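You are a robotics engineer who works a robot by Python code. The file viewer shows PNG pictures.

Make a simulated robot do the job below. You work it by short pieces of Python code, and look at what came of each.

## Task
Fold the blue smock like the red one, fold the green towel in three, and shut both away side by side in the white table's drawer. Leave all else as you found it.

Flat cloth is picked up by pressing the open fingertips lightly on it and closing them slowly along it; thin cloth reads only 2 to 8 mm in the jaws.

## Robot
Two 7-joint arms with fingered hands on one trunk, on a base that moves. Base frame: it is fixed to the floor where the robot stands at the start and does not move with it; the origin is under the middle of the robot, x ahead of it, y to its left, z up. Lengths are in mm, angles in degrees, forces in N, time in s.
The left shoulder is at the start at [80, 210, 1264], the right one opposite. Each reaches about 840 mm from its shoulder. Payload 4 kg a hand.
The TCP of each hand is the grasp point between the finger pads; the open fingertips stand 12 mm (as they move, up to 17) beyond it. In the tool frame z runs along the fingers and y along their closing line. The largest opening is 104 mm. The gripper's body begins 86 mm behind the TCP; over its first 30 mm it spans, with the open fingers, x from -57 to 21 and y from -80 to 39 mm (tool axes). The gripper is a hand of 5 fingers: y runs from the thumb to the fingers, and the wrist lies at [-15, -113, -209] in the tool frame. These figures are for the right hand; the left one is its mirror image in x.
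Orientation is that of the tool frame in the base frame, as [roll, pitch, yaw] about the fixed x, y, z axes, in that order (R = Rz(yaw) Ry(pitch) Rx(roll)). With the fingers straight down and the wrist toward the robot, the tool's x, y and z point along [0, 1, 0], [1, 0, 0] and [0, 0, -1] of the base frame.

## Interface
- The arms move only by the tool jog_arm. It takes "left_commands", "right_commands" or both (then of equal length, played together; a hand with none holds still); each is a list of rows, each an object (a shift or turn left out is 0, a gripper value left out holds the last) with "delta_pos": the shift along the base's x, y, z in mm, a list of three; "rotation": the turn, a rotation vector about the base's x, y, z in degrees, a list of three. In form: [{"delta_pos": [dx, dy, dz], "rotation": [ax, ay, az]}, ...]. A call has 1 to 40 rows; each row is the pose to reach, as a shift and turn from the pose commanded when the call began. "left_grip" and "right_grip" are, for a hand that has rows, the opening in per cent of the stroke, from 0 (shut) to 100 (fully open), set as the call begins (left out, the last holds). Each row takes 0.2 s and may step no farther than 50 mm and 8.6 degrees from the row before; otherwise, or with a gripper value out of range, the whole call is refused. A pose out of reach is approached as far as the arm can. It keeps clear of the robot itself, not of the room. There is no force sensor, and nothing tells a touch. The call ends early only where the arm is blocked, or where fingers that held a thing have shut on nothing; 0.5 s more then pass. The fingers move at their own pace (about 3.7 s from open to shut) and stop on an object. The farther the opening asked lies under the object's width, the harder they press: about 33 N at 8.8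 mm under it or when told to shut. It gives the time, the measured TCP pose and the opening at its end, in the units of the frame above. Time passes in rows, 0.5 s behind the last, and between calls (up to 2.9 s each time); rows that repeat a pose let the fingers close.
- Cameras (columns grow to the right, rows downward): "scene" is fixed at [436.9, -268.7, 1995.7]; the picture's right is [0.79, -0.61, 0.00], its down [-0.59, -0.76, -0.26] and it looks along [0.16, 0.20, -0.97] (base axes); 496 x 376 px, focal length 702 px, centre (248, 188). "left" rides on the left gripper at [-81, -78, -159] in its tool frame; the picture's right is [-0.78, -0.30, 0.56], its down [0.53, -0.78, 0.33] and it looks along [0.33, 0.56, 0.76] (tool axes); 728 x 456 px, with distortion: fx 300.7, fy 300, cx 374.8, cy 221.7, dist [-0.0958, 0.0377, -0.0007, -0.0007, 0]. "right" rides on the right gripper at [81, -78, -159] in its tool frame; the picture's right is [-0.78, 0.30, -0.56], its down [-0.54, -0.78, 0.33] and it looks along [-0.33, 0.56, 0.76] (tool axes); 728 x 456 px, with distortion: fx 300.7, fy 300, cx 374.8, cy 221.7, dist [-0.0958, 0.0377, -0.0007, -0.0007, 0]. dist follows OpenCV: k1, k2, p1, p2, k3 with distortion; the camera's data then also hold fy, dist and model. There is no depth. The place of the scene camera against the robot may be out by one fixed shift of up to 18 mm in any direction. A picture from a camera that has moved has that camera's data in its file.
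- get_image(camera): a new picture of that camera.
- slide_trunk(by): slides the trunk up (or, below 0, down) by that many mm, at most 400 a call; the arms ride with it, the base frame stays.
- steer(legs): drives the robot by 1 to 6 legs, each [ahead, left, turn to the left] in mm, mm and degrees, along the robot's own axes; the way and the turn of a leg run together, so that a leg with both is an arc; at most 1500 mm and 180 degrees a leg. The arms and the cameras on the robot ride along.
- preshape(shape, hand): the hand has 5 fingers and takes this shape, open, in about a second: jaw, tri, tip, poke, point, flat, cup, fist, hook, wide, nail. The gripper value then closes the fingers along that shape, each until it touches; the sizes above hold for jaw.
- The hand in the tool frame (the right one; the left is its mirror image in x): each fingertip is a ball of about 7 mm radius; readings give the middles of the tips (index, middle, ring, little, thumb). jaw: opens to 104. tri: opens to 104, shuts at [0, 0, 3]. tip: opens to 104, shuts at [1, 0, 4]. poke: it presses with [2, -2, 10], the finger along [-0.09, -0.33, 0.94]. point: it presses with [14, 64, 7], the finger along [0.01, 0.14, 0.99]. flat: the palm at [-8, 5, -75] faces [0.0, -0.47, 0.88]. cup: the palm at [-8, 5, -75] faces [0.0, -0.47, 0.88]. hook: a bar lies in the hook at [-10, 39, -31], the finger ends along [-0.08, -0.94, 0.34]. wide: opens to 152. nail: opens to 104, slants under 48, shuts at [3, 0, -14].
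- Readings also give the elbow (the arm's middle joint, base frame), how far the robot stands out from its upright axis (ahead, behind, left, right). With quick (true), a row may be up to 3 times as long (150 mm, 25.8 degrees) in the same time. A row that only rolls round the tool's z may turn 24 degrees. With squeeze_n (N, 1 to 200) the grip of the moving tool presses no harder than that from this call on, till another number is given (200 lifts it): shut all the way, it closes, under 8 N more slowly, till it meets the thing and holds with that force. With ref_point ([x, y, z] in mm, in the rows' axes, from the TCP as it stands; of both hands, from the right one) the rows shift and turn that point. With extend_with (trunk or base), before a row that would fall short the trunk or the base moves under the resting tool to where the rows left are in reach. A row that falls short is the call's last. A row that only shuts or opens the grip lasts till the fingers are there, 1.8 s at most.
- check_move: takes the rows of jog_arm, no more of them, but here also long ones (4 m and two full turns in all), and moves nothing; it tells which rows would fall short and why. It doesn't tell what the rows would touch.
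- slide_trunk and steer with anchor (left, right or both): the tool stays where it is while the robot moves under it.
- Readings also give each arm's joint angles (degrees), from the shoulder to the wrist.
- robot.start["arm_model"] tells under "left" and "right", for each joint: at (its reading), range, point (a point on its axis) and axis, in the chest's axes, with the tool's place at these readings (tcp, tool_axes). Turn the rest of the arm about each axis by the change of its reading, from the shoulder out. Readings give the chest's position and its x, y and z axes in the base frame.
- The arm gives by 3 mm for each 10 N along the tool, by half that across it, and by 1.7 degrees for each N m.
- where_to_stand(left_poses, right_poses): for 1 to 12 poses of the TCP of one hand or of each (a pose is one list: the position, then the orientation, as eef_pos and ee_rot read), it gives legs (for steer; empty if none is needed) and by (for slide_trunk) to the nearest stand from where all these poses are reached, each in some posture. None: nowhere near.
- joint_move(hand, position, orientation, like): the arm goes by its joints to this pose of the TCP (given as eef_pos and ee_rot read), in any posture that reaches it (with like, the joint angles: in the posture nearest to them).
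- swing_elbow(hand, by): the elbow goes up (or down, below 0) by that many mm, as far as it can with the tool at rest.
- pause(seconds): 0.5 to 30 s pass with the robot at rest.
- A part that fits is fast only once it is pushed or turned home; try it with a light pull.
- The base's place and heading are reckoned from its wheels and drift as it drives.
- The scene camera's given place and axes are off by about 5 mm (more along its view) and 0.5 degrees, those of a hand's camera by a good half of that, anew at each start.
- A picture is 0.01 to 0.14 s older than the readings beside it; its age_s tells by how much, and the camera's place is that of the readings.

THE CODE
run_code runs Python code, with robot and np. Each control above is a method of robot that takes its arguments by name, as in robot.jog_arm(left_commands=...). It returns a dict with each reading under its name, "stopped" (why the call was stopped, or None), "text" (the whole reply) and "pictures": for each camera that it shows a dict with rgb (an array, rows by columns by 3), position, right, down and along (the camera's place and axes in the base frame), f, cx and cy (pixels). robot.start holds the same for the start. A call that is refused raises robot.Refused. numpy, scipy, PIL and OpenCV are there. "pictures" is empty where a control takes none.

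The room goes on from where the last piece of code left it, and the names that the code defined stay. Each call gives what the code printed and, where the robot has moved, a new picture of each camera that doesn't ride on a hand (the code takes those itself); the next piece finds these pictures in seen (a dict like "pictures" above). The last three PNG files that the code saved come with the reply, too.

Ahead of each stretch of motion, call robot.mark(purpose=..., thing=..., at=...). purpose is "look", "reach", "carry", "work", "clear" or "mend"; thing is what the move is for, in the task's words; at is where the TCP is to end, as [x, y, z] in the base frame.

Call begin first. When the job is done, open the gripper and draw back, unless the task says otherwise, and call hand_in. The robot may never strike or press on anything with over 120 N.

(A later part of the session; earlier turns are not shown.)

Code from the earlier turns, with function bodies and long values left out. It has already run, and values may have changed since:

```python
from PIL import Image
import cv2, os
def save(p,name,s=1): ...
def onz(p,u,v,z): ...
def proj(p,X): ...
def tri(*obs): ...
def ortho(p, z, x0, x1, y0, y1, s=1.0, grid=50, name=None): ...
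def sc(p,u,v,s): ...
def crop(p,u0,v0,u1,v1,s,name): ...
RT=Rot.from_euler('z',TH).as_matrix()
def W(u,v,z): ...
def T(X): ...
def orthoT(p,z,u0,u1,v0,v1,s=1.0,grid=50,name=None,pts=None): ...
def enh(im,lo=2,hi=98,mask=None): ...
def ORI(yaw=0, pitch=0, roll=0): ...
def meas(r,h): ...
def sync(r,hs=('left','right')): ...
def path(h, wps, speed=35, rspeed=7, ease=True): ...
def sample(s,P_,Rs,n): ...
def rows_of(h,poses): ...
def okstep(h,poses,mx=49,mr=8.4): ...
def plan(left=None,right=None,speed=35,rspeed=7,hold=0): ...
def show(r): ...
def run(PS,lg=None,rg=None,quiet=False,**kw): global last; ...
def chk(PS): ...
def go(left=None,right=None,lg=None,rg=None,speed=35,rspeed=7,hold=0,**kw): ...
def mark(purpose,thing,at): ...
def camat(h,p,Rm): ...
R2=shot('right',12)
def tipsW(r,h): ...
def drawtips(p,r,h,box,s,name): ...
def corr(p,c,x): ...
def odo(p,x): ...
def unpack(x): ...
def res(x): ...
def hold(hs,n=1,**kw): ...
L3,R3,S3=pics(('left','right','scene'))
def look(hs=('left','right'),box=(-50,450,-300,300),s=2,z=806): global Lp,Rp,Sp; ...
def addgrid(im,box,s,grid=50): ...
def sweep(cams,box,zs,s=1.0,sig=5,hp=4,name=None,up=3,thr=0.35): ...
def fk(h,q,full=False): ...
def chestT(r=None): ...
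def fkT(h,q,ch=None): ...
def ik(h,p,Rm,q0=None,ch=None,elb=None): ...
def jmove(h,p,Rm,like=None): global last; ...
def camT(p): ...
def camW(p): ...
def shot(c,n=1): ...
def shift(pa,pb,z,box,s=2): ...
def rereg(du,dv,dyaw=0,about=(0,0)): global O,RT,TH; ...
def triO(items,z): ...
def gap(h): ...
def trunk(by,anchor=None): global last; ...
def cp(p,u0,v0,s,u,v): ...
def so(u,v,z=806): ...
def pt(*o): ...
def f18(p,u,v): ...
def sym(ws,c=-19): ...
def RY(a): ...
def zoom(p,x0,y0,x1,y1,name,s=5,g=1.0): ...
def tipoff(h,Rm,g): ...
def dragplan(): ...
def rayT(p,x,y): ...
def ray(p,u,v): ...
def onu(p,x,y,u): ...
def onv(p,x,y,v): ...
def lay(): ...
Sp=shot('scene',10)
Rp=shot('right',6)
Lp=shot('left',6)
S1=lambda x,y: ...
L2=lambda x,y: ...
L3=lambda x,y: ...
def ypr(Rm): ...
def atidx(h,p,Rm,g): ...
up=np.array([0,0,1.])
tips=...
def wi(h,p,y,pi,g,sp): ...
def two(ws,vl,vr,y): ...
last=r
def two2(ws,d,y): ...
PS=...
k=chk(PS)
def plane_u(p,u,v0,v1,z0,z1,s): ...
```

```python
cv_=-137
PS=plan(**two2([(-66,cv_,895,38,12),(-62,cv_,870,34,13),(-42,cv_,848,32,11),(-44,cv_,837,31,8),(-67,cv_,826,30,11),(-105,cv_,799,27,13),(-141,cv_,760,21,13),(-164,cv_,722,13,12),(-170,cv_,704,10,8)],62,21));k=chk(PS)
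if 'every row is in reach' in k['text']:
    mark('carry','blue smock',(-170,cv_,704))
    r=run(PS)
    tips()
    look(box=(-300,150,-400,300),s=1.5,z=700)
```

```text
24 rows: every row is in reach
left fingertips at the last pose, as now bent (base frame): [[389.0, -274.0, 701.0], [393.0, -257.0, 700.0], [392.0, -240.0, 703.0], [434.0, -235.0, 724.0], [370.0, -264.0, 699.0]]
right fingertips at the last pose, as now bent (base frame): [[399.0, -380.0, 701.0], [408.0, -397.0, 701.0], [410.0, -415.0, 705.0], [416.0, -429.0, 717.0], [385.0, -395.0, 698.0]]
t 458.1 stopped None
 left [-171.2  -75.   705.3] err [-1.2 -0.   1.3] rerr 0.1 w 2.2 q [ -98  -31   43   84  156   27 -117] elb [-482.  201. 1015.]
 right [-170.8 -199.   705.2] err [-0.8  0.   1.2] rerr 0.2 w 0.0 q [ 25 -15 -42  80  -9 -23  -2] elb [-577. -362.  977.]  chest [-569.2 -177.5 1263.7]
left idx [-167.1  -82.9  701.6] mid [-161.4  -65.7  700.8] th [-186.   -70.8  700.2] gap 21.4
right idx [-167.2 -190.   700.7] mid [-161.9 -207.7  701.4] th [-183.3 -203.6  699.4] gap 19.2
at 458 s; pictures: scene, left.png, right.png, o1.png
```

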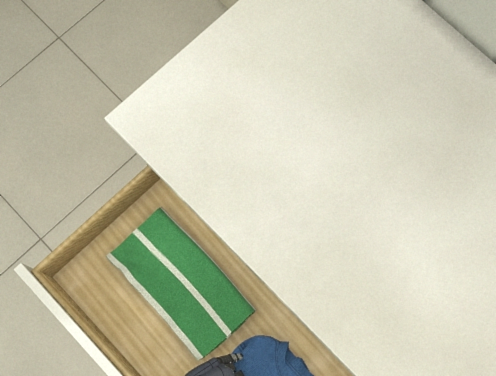

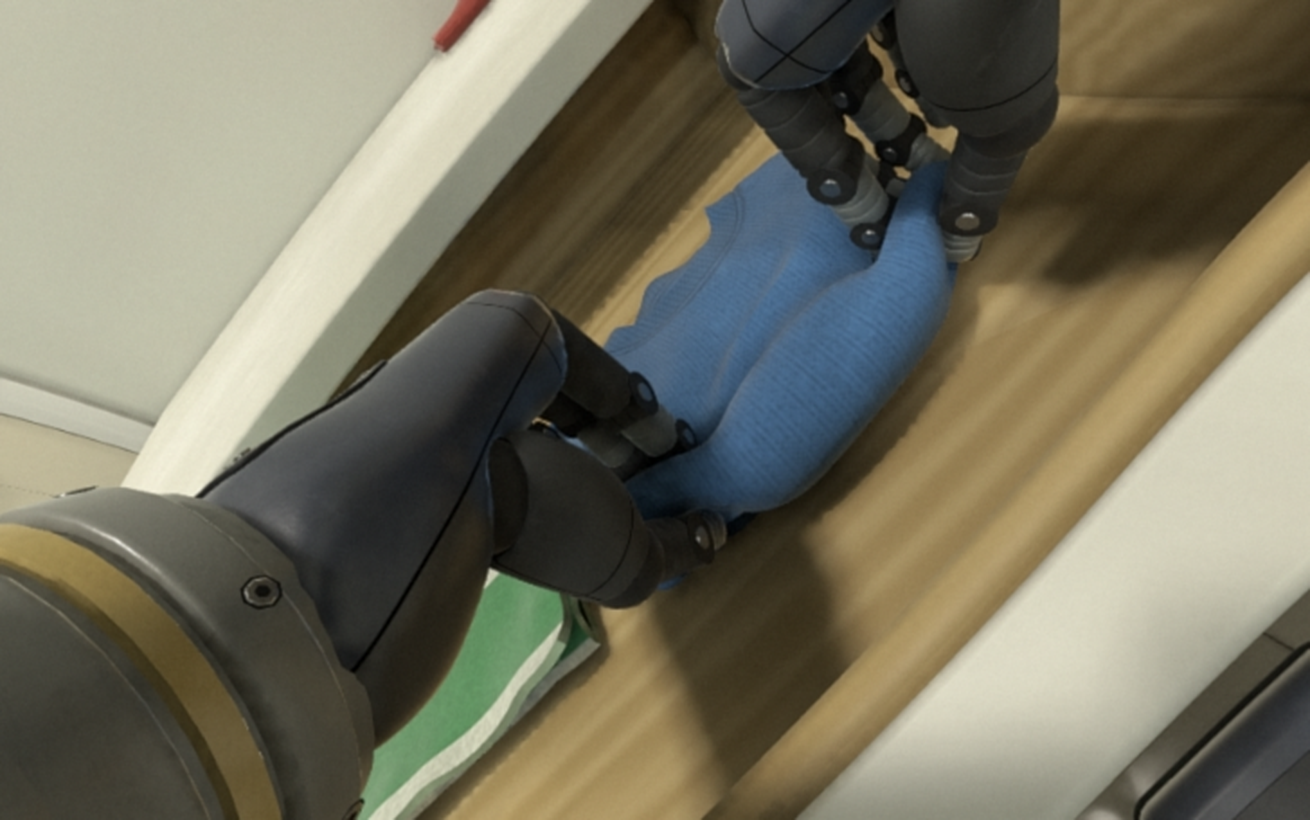

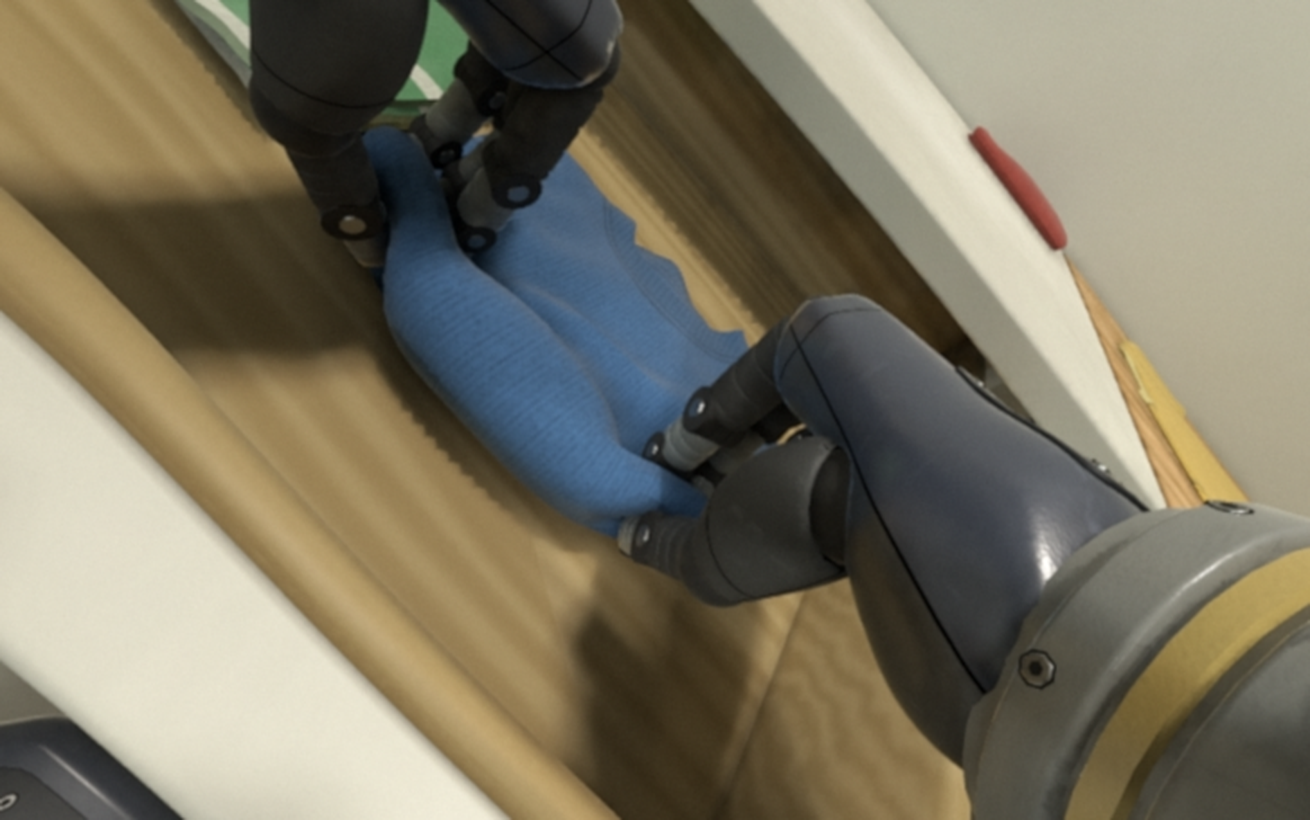

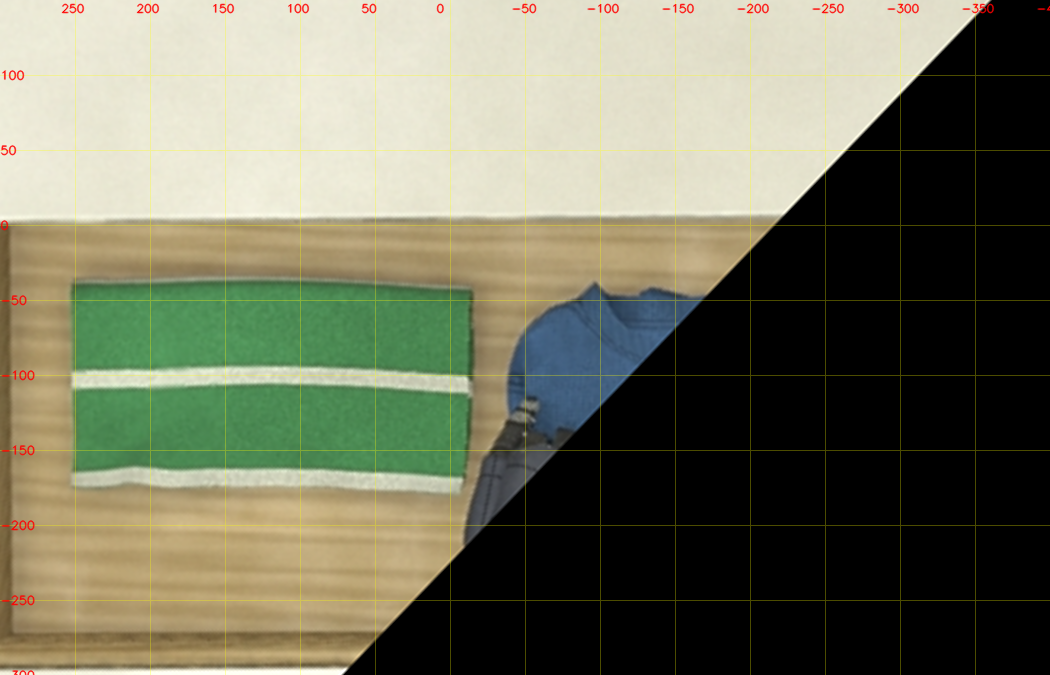

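```python
for q in [f18(Lp,806,819),f18(Lp,1309,268),f18(Rp,1,311),f18(Rp,509,819)]: print(T(onz(*q,775)).round())
PS={'left':[],'right':[]}
for k_ in range(1,10):
    g=min(52,6+27*(0.2*k_+0.15)); f=min(1,k_/6)
    for h,v,y in (('left',-83,-21),('right',-190.5,21)):
        Rm=ORI(y*(1+0.15*f),10-17*f);PS[h].append((atidx(h,(-166-2*f,v,701+7*f),Rm,g),Rm))
print([p[0].round(1) for p in PS['left']])
for p,Rm in PS['right'][::2]:
    B=np.array([[x,-80,z] for x in (-57,21) for z in (-86,-116)])@Rm.T+p;print(B[:,0].min().round(),B[:,2].min().round(),B[:,1].min().round())
k=chk(PS)
```

```text
[-284.  -79.  775.]
[-283. -165.  775.]
[-285. -113.  775.]
[-284. -191.  775.]
[array([-178.2,  -71.9,  704.3]), array([-180.8,  -70.8,  706. ]), array([-183.4,  -69.7,  708. ]), array([-185.9,  -68.6,  710.2]), array([-188.3,  -67.4,  712.7]), array([-190.7,  -66.3,  715.4]), array([-193.1,  -65.2,  715.7]), array([-195. ,  -64.3,  716. ]), array([-195. ,  -64.3,  716. ])]
-273.0 780.0 -289.0
-268.0 792.0 -288.0
-264.0 804.0 -288.0
-265.0 811.0 -289.0
-266.0 811.0 -289.0
9 rows: left hand would fall short: row 3, 4, 5, 6, 7, 8, 9 (row 3: joint 1, 5 at its end (1 is at the shoulder); short by 4.0 mm and 4.0 degrees; another posture of the arm reaches the last pose; with extend_with the robot looks for a place from which the rows are in reach)
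left fingertips at the last pose, as now bent (base frame): [[362.0, -266.0, 711.0], [366.0, -249.0, 711.0], [367.0, -232.0, 716.0], [414.0, -231.0, 723.0], [343.0, -255.0, 715.0]]
right fingertips at the last pose, as now bent (base frame): [[374.0, -395.0, 711.0], [382.0, -411.0, 711.0], [388.0, -427.0, 717.0], [397.0, -439.0, 728.0], [361.0, -409.0, 714.0]]
at 458 s; pictures: scene
```

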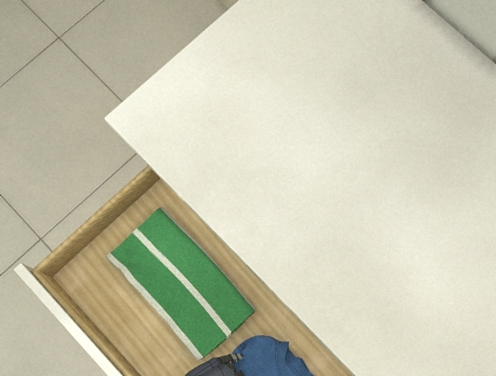

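```python
for pl in (2,5,8,10):
    PS={'left':[],'right':[]}
    for k_ in range(1,9):
        g=min(48,6+27*(0.2*k_+0.15)); f=min(1,k_/6)
        for h,v,y,pe,dz in (('left',-83,-21,pl,12),('right',-190.5,21,0,10)):
            Rm=ORI(y,10+(pe-10)*f);PS[h].append((atidx(h,(-166+1*f,v,701+dz*f),Rm,g),Rm))
    k=robot.check_move(**{h+'_commands':rows_of(h,PS[h]) for h in PS});print(pl,k['text'][:220].split('\n')[0])
    p,Rm=PS['left'][-1];B=np.array([[x,-80,z] for x in (57,-21) for z in (-86,-116)])@Rm.T+p;print(B.round().tolist())
    if 'every row' in k['text']: break
```

```text
2 left hand would fall short: row 5, 6, 7, 8 (row 5: joint 1, 5 at its end (1 is at the shoulder); short by 3.0 mm and 2.0 degrees; another posture of the arm reaches the last pose; with extend_with the robot looks for a p
[[-249.0, 17.0, 799.0], [-250.0, 17.0, 829.0], [-277.0, -56.0, 799.0], [-278.0, -56.0, 829.0]]
5 every row is in reach
[[-253.0, 18.0, 793.0], [-255.0, 19.0, 823.0], [-281.0, -55.0, 793.0], [-283.0, -54.0, 823.0]]
at 458 s; pictures: scene
```

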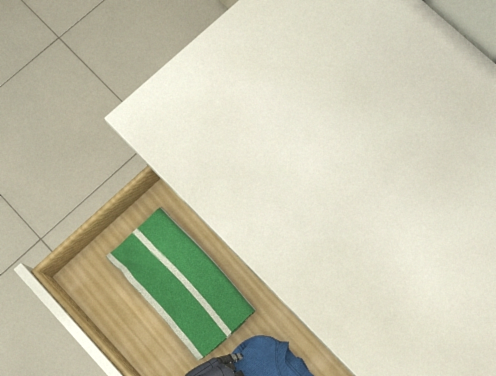

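```python
mark('clear','blue smock',(-192,-137,714))
r=run(PS,lg=48/1.04,rg=48/1.04)
tips()
look(box=(-300,150,-400,300),s=1.5,z=700)
```

```text
t 460.2 stopped None
 left [-192.6  -65.9  714.5] err [-0.6  0.3  0.2] rerr 0.2 w 48.3 q [-105  -38   41   90  163   34 -114] elb [-456.  227. 1037.]
 right [-192.4 -206.5  715.4] err [-0.6  0.7  0.4] rerr 0.1 w 47.4 q [ 26 -14 -44  86 -10 -39   0] elb [-573. -364.  976.]  chest [-568.5 -177.4 1263.4]
left idx [-165.3  -82.4  713.8] mid [-159.3  -66.8  713.6] th [-222.8  -54.7  708.8] gap 63.8
right idx [-163.7 -189.6  711.1] mid [-159.3 -205.8  711.8] th [-222.  -217.3  712.1] gap 63.4
at 460 s; pictures: scene, left.png, right.png, o1.png
```

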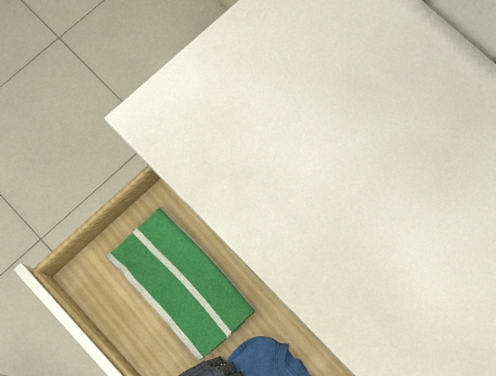

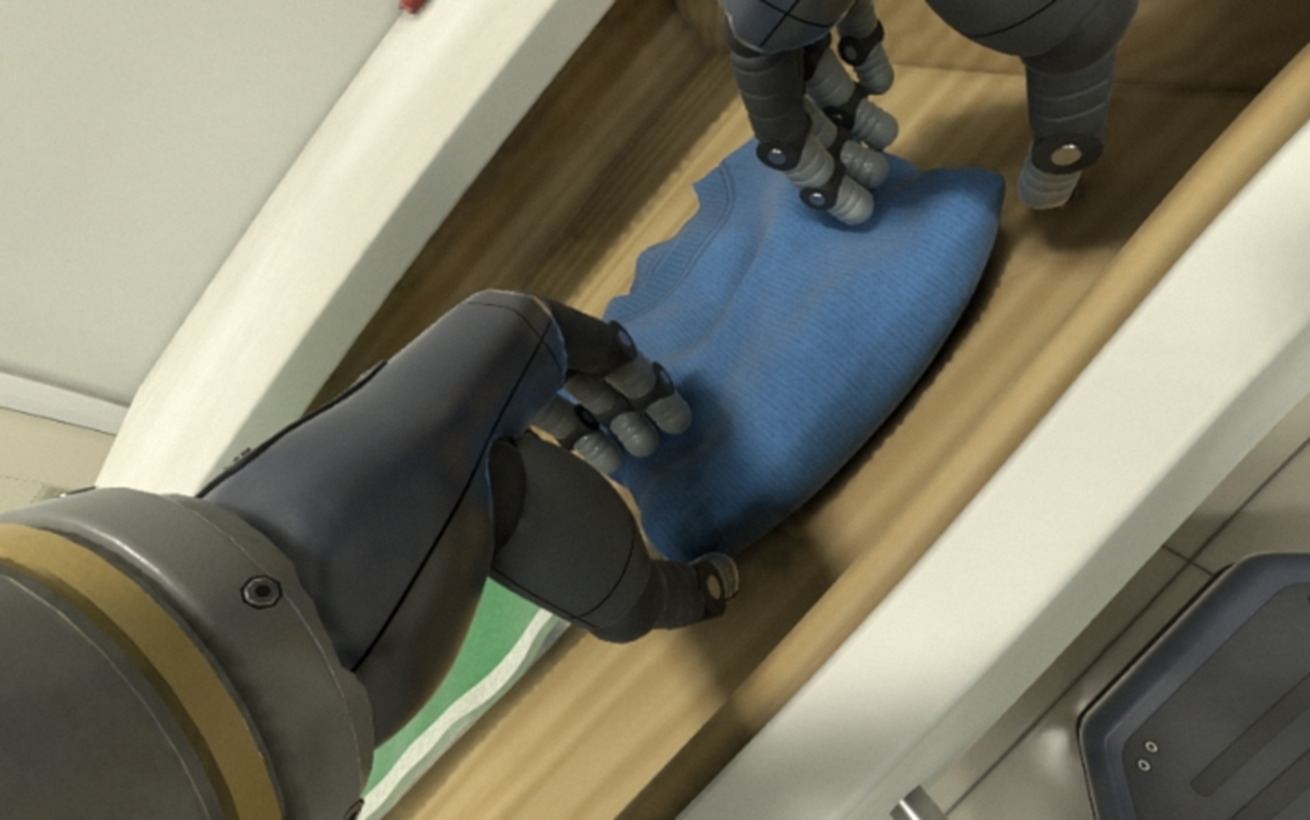

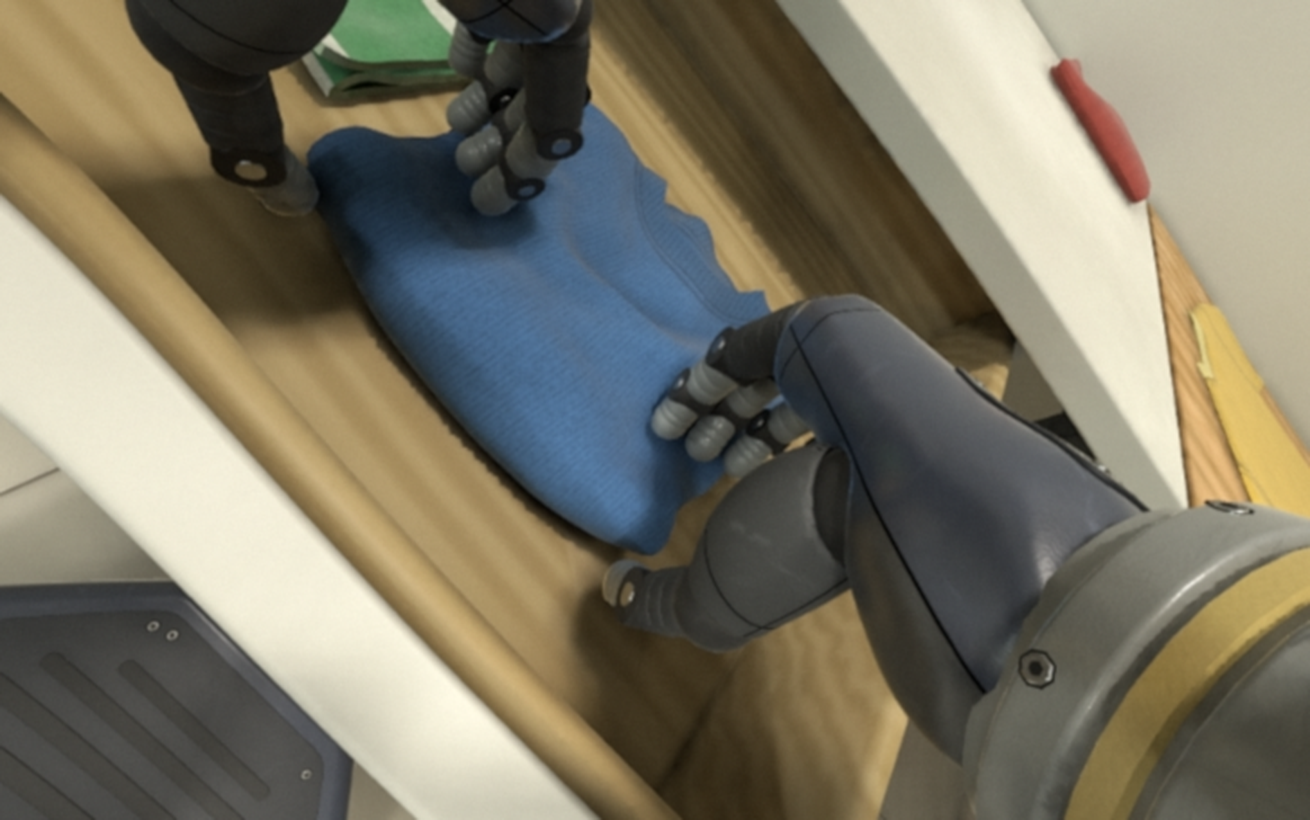

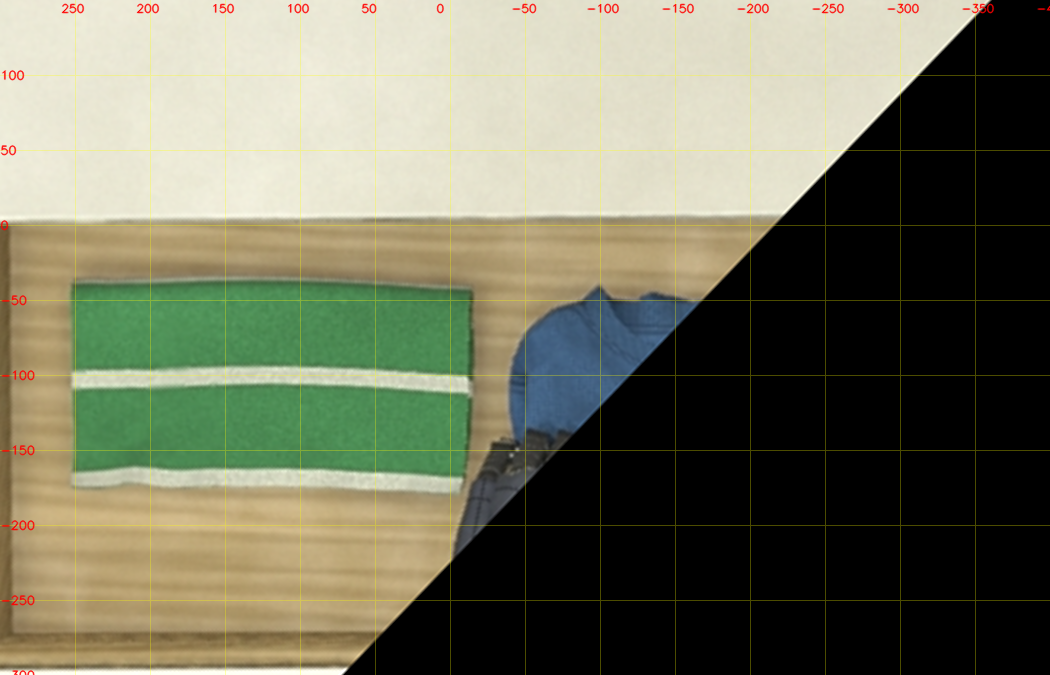

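```python
PS=plan(left=[((-193,-60,738),ORI(-21,8),12),((-188,-40,800),ORI(-24,14),30),((-190,-10,865),ORI(-30,16),35)],
        right=[((-193,-212,738),ORI(21,2),12),((-188,-225,800),ORI(25,6),30),((-190,-255,865),ORI(34,10),35)]);k=chk(PS)
if 'every row is in reach' in k['text']:
    mark('clear','blue smock',(-190,-135,865))
    r=run(PS)
    look(box=(-300,150,-400,300),s=1.5,z=700)
```

```text
7 rows: every row is in reach
left fingertips at the last pose, as now bent (base frame): [[383.0, -222.0, 870.0], [390.0, -207.0, 870.0], [396.0, -191.0, 874.0], [402.0, -177.0, 886.0], [330.0, -192.0, 854.0]]
right fingertips at the last pose, as now bent (base frame): [[404.0, -423.0, 867.0], [414.0, -436.0, 867.0], [425.0, -450.0, 871.0], [435.0, -460.0, 883.0], [360.0, -468.0, 857.0]]
t 462.1 stopped None
 left [-190.7   -9.2  864.6] err [-0.7  0.8 -0.4] rerr 0.3 w 48.3 q [ -95  -66   41  116  164   22 -109] elb [-482.  314. 1158.]
 right [-190.9 -254.3  866. ] err [-0.9  0.7  1. ] rerr 0.4 w 47.2 q [ 17 -19 -21 116  20 -59 -37] elb [-600. -362.  986.]  chest [-569.  -177.1 1263.9]
at 462 s; pictures: scene, left.png, right.png, o1.png
```

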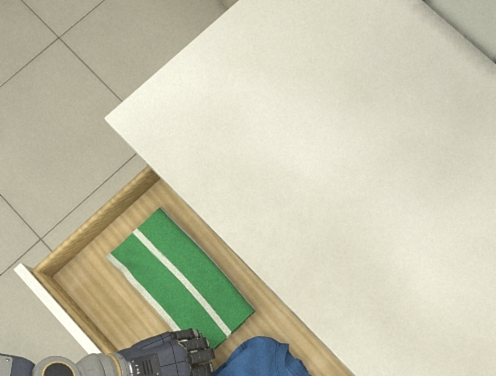

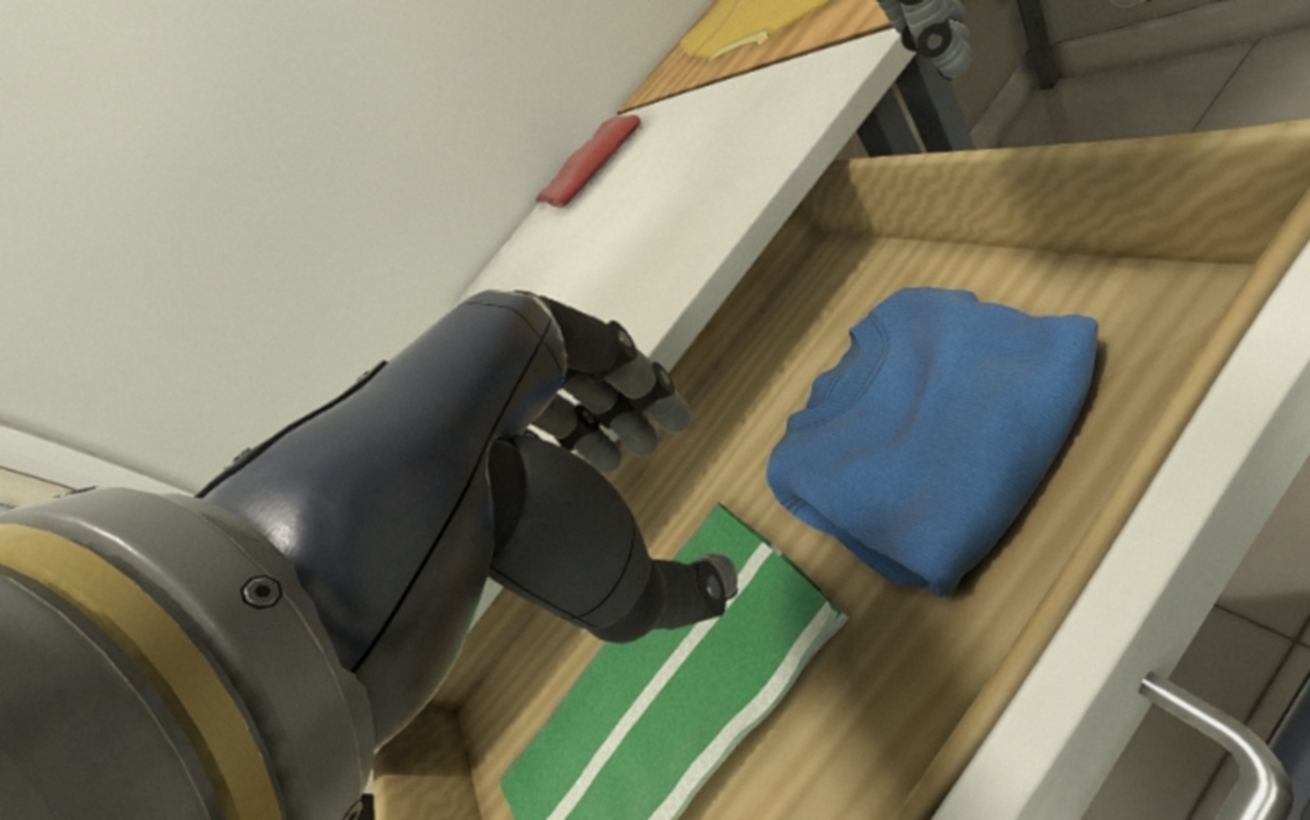

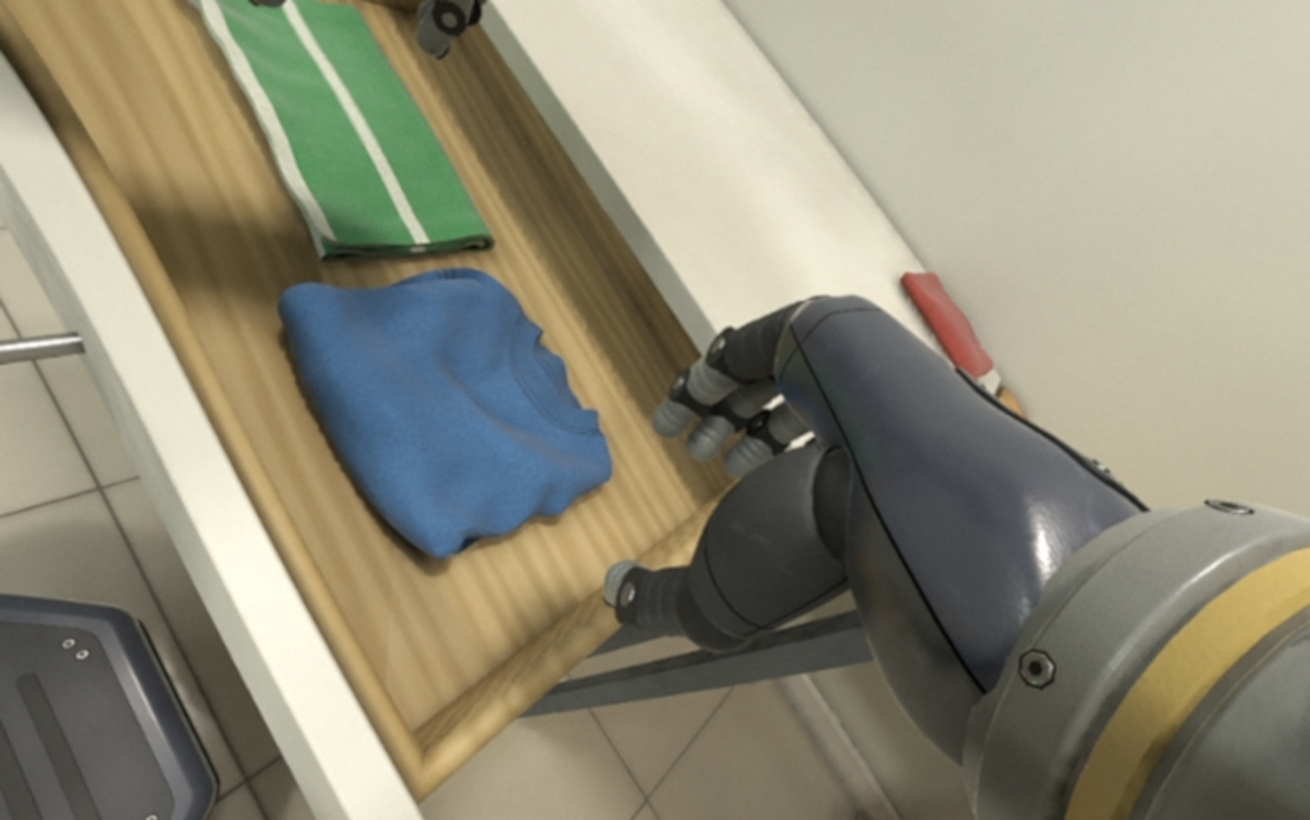

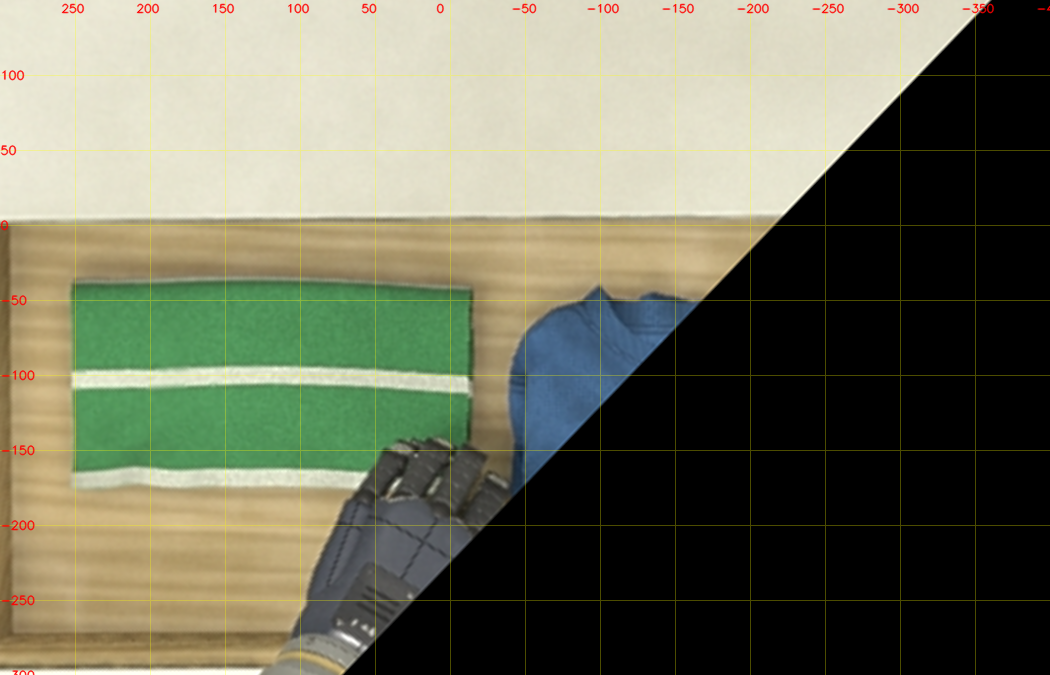

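```python
bx=(-260,0,-270,20)
a=orthoT(Lp,700,*bx,2.6,50);b=orthoT(Rp,700,*bx,2.6,50)
Image.fromarray(np.hstack([a,b])).save('o2.png')
Z,C=sweep([Lp,Rp],bx,list(range(674,740,2)),name='h.png',up=3)
zoom(Rp,140,110,360,330,'z1.png',5,0.7)
```

```text
at 462 s; pictures: o2.png, h.png, z1.png
```

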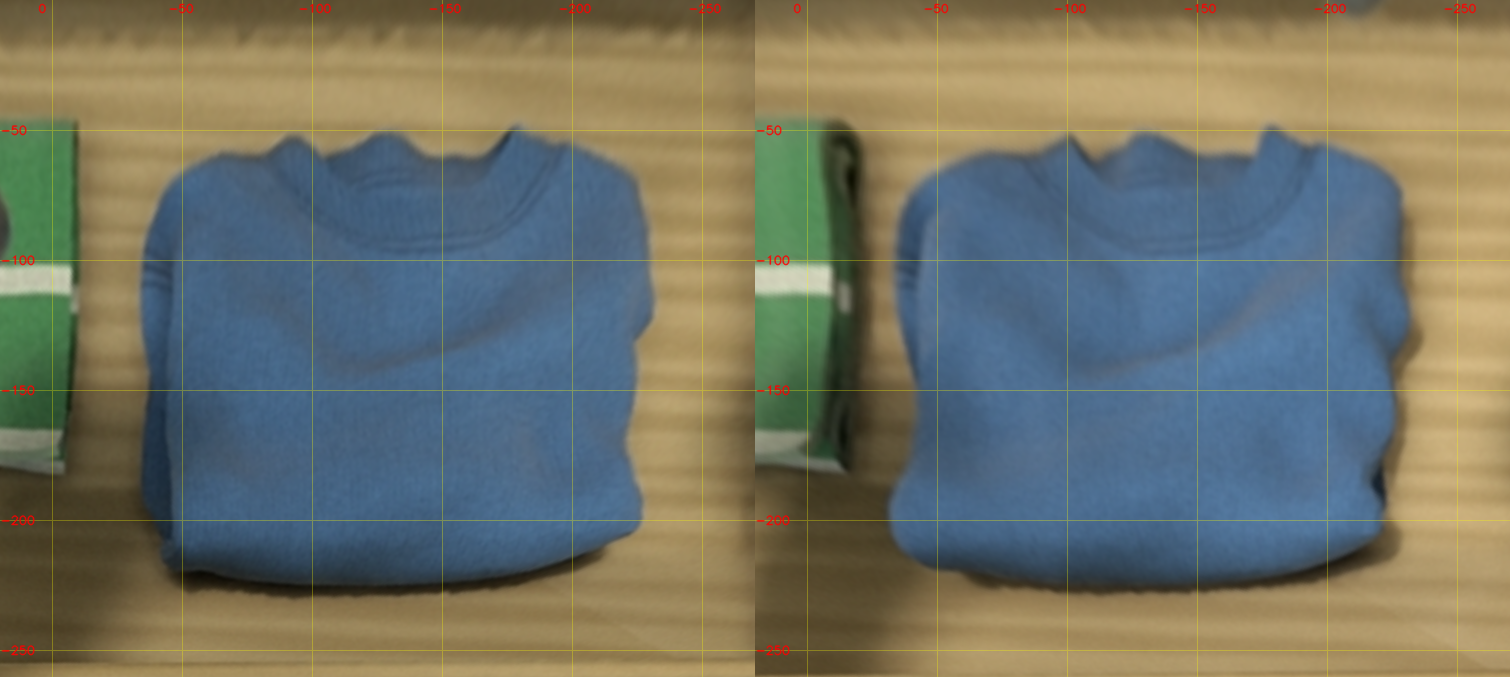

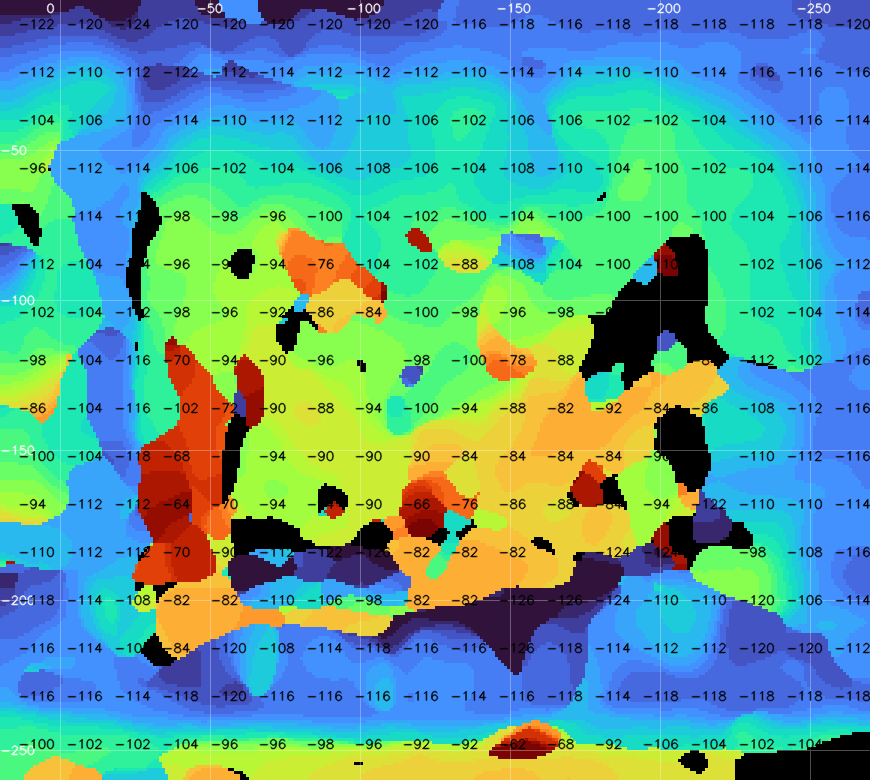

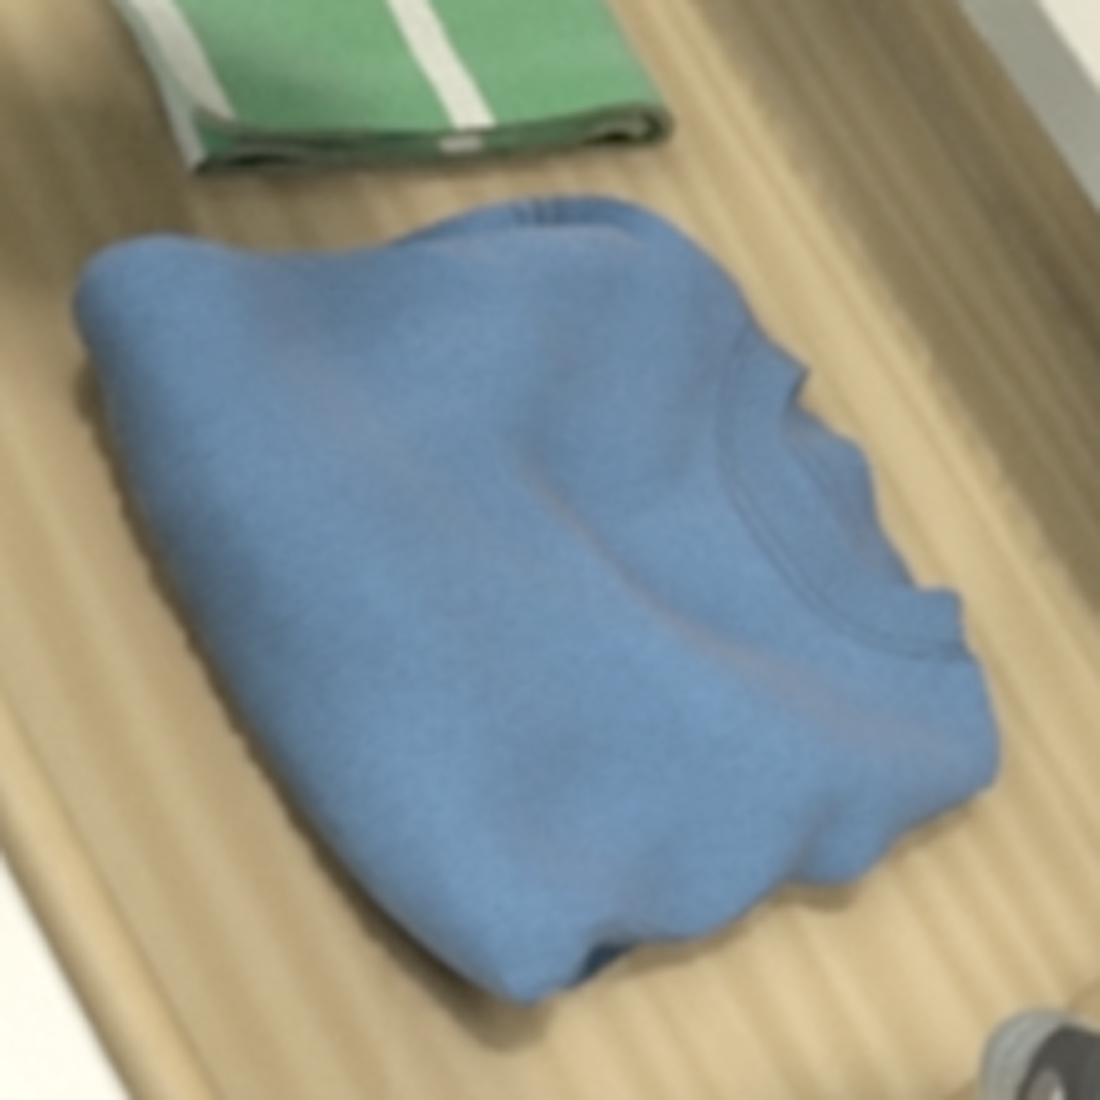

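```python
bx2=(360,620,-430,-140)
ims=[orthoT(p,812,*bx2,2.6,50) for p in (R2,R3)]
Image.fromarray(np.hstack(ims)).save('o2.png')
def rect(im,s,col):
    f=im.astype(int)
    m=((f[...,0]>f[...,1]+35)&(f[...,0]>f[...,2]+35)&(f[...,1]<f[...,2]+25)) if col=='r' else (f[...,2]>f[...,0]+12)&(f[...,2]>f[...,1]+3)
    m=cv2.morphologyEx(m.astype(np.uint8),cv2.MORPH_OPEN,np.ones((3,3),np.uint8))
    cs,_=cv2.findContours(m,cv2.RETR_EXTERNAL,cv2.CHAIN_APPROX_NONE);cc=max(cs,key=cv2.contourArea)
    (x,y),(w,h_),an=cv2.minAreaRect(cc);return round(w/s),round(h_/s),round(an),'area',round(cv2.contourArea(cc)/s/s),'fill',round(cv2.contourArea(cc)/w/h_,2)
for p in (R2,R3): print('red',rect(orthoT(p,812,*bx2,2.6,0),2.6,'r'))
for p in (Lp,Rp): print('blue',rect(orthoT(p,700,*bx,2.6,0),2.6,'b'))
```

```text
red (172, 170, 6, 'area', 27698, 'fill', 0.95)
red (132, 174, 9, 'area', 15848, 'fill', 0.69)
blue (173, 196, 89, 'area', 29795, 'fill', 0.88)
blue (197, 174, 2, 'area', 29901, 'fill', 0.87)
at 462 s; pictures: o2.png
```

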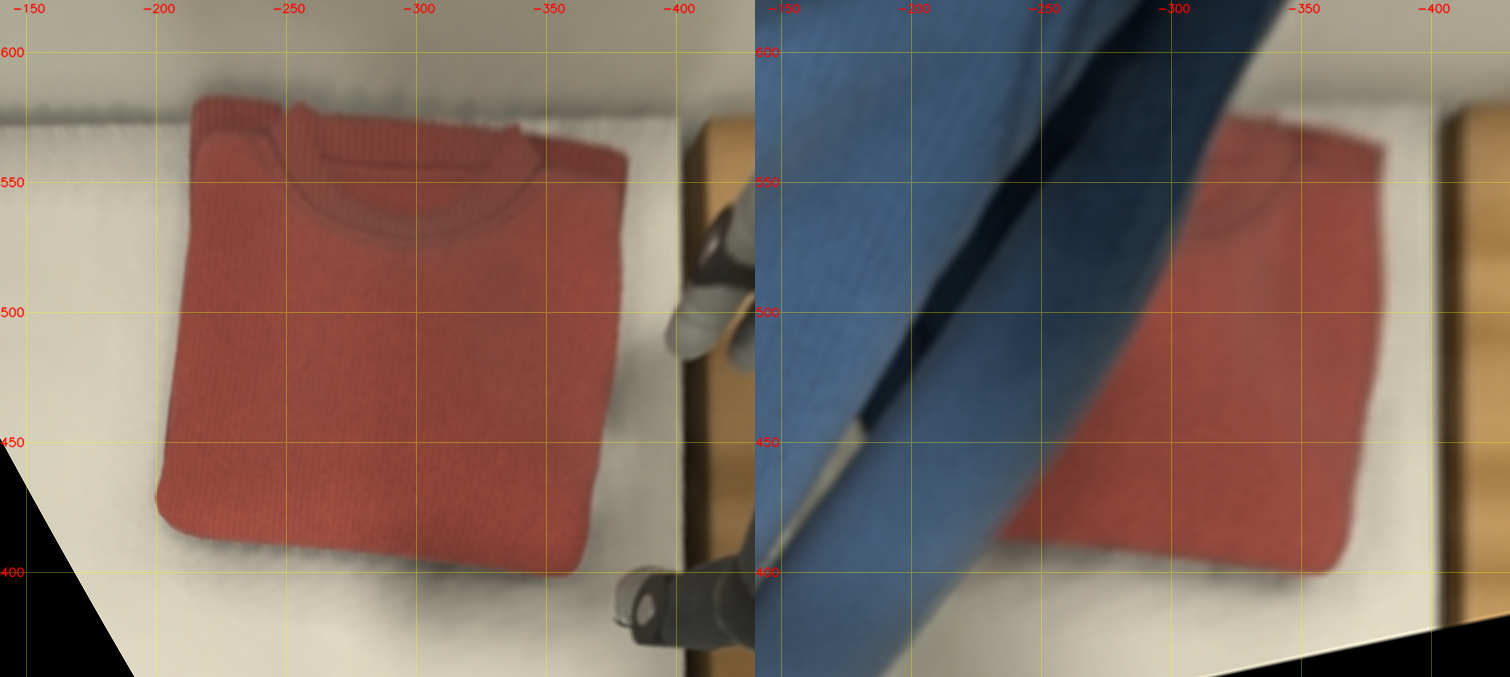

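```python
for z in (682,): print('floor/right wall',[T(onz(*q,z)).round().tolist() for q in (f18(Lp,880,238),f18(Lp,1250,264),f18(Rp,420,728),f18(Rp,600,590))])
print('inner top',[T(onz(*q,763)).round().tolist() for q in (f18(Lp,900,162),f18(Lp,1290,132),f18(Rp,424,765),f18(Rp,600,610))])
pt(f18(Lp,975,294),f18(Rp,556,516)); pt(f18(Lp,1096,320),f18(Rp,441,557)); pt(f18(Lp,905,290),f18(Rp,610,470))
for h,p,Rm in (('left',(-115,-55,790),ORI(-42,8)),('left',(-115,-55,708),ORI(-42,4)),('right',(-112,-246,700),ORI(0,0,-8))):
    q0=[10,10,0,90,20,-50,-20] if h=='left' else last['right_joint angles']
    q,e,el=ik(h,np.array(p,float),Rm,q0);print(h,q.round(),round(e,2),el.round(),Rm[:,2].round(2))
```

```text
floor/right wall [[6.0, -286.0, 682.0], [-246.0, -290.0, 682.0], [-249.0, -290.0, 682.0], [-116.0, -290.0, 682.0]]
inner top [[-51.0, -290.0, 763.0], [-253.0, -292.0, 763.0], [-272.0, -292.0, 763.0], [-173.0, -288.0, 763.0]]
[-123.4 -231.7  696.6] [0.7, 0.7]
[-206.1 -220.5  707. ] [0.0, 0.0]
[ -69.9 -222.8  700.8] [1.4, 1.4]
left [ 20.   1. -17.  89.  36. -60. -55.] 0.0 [-510.   34.  964.] [ 0.1 -0.1 -1. ]
left [ 25.   4. -26.  72.  37. -49. -60.] 0.0 [-496.   42.  963.] [ 0.1 -0.1 -1. ]
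right [-26.   6.  -5.  70. -31. -50.  43.] 0.0 [-480. -383.  964.] [ 0.  -0.1 -1. ]
at 462 s; pictures: none, as the robot has not moved
```

```python
G=40;Rq=ORI(2,0)
a0=atidx('right',(-88,-208,698),Rq,G);a1=a0+[0,14,0]
print(a0)
PS=plan(right=[(a0+[-14,-4,85],ORI(8,2),35),(a0+up*18,Rq,24),(a0,Rq,8),(a1,Rq,4.5),(a1+up*16,Rq,8),(a1+[-16,-6,80],ORI(10,3),28),((-190,-255,880),ORI(32,10),38)]);k=chk(PS)
if 'every row is in reach' in k['text']:
    mark('work','blue smock',a1)
    r=run(PS,rg=G/1.04)
    look(box=(-300,150,-400,300),s=1.5,z=700)
    a=orthoT(Lp,700,*bx,2.6,50);b=orthoT(Rp,700,*bx,2.6,50)
    Image.fromarray(np.hstack([a,b])).save('o1.png')
    for p in (Lp,Rp): print('blue',rect(orthoT(p,700,*bx,2.6,0),2.6,'b'))
```

```text
[-114.8 -214.9  702. ]
20 rows: every row is in reach
right fingertips at the last pose, as now bent (base frame): [[405.0, -423.0, 882.0], [415.0, -437.0, 882.0], [425.0, -451.0, 886.0], [435.0, -462.0, 898.0], [359.0, -467.0, 872.0]]
t 466.7 stopped None
 left [-190.7   -9.8  864.6] err [-0.7  0.2 -0.4] rerr 0.3 w 48.3 q [ -95  -66   40  116  164   23 -109] elb [-482.  314. 1157.]
 right [-190.8 -254.2  881. ] err [-0.8  0.8  1. ] rerr 0.4 w 40.4 q [ 16 -18 -22 119  16 -61 -32] elb [-599. -365.  985.]  chest [-568.6 -177.  1263.9]
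blue (173, 193, 89, 'area', 29162, 'fill', 0.87)
blue (195, 174, 1, 'area', 29715, 'fill', 0.88)
at 467 s; pictures: scene, left.png, right.png, o1.png
```

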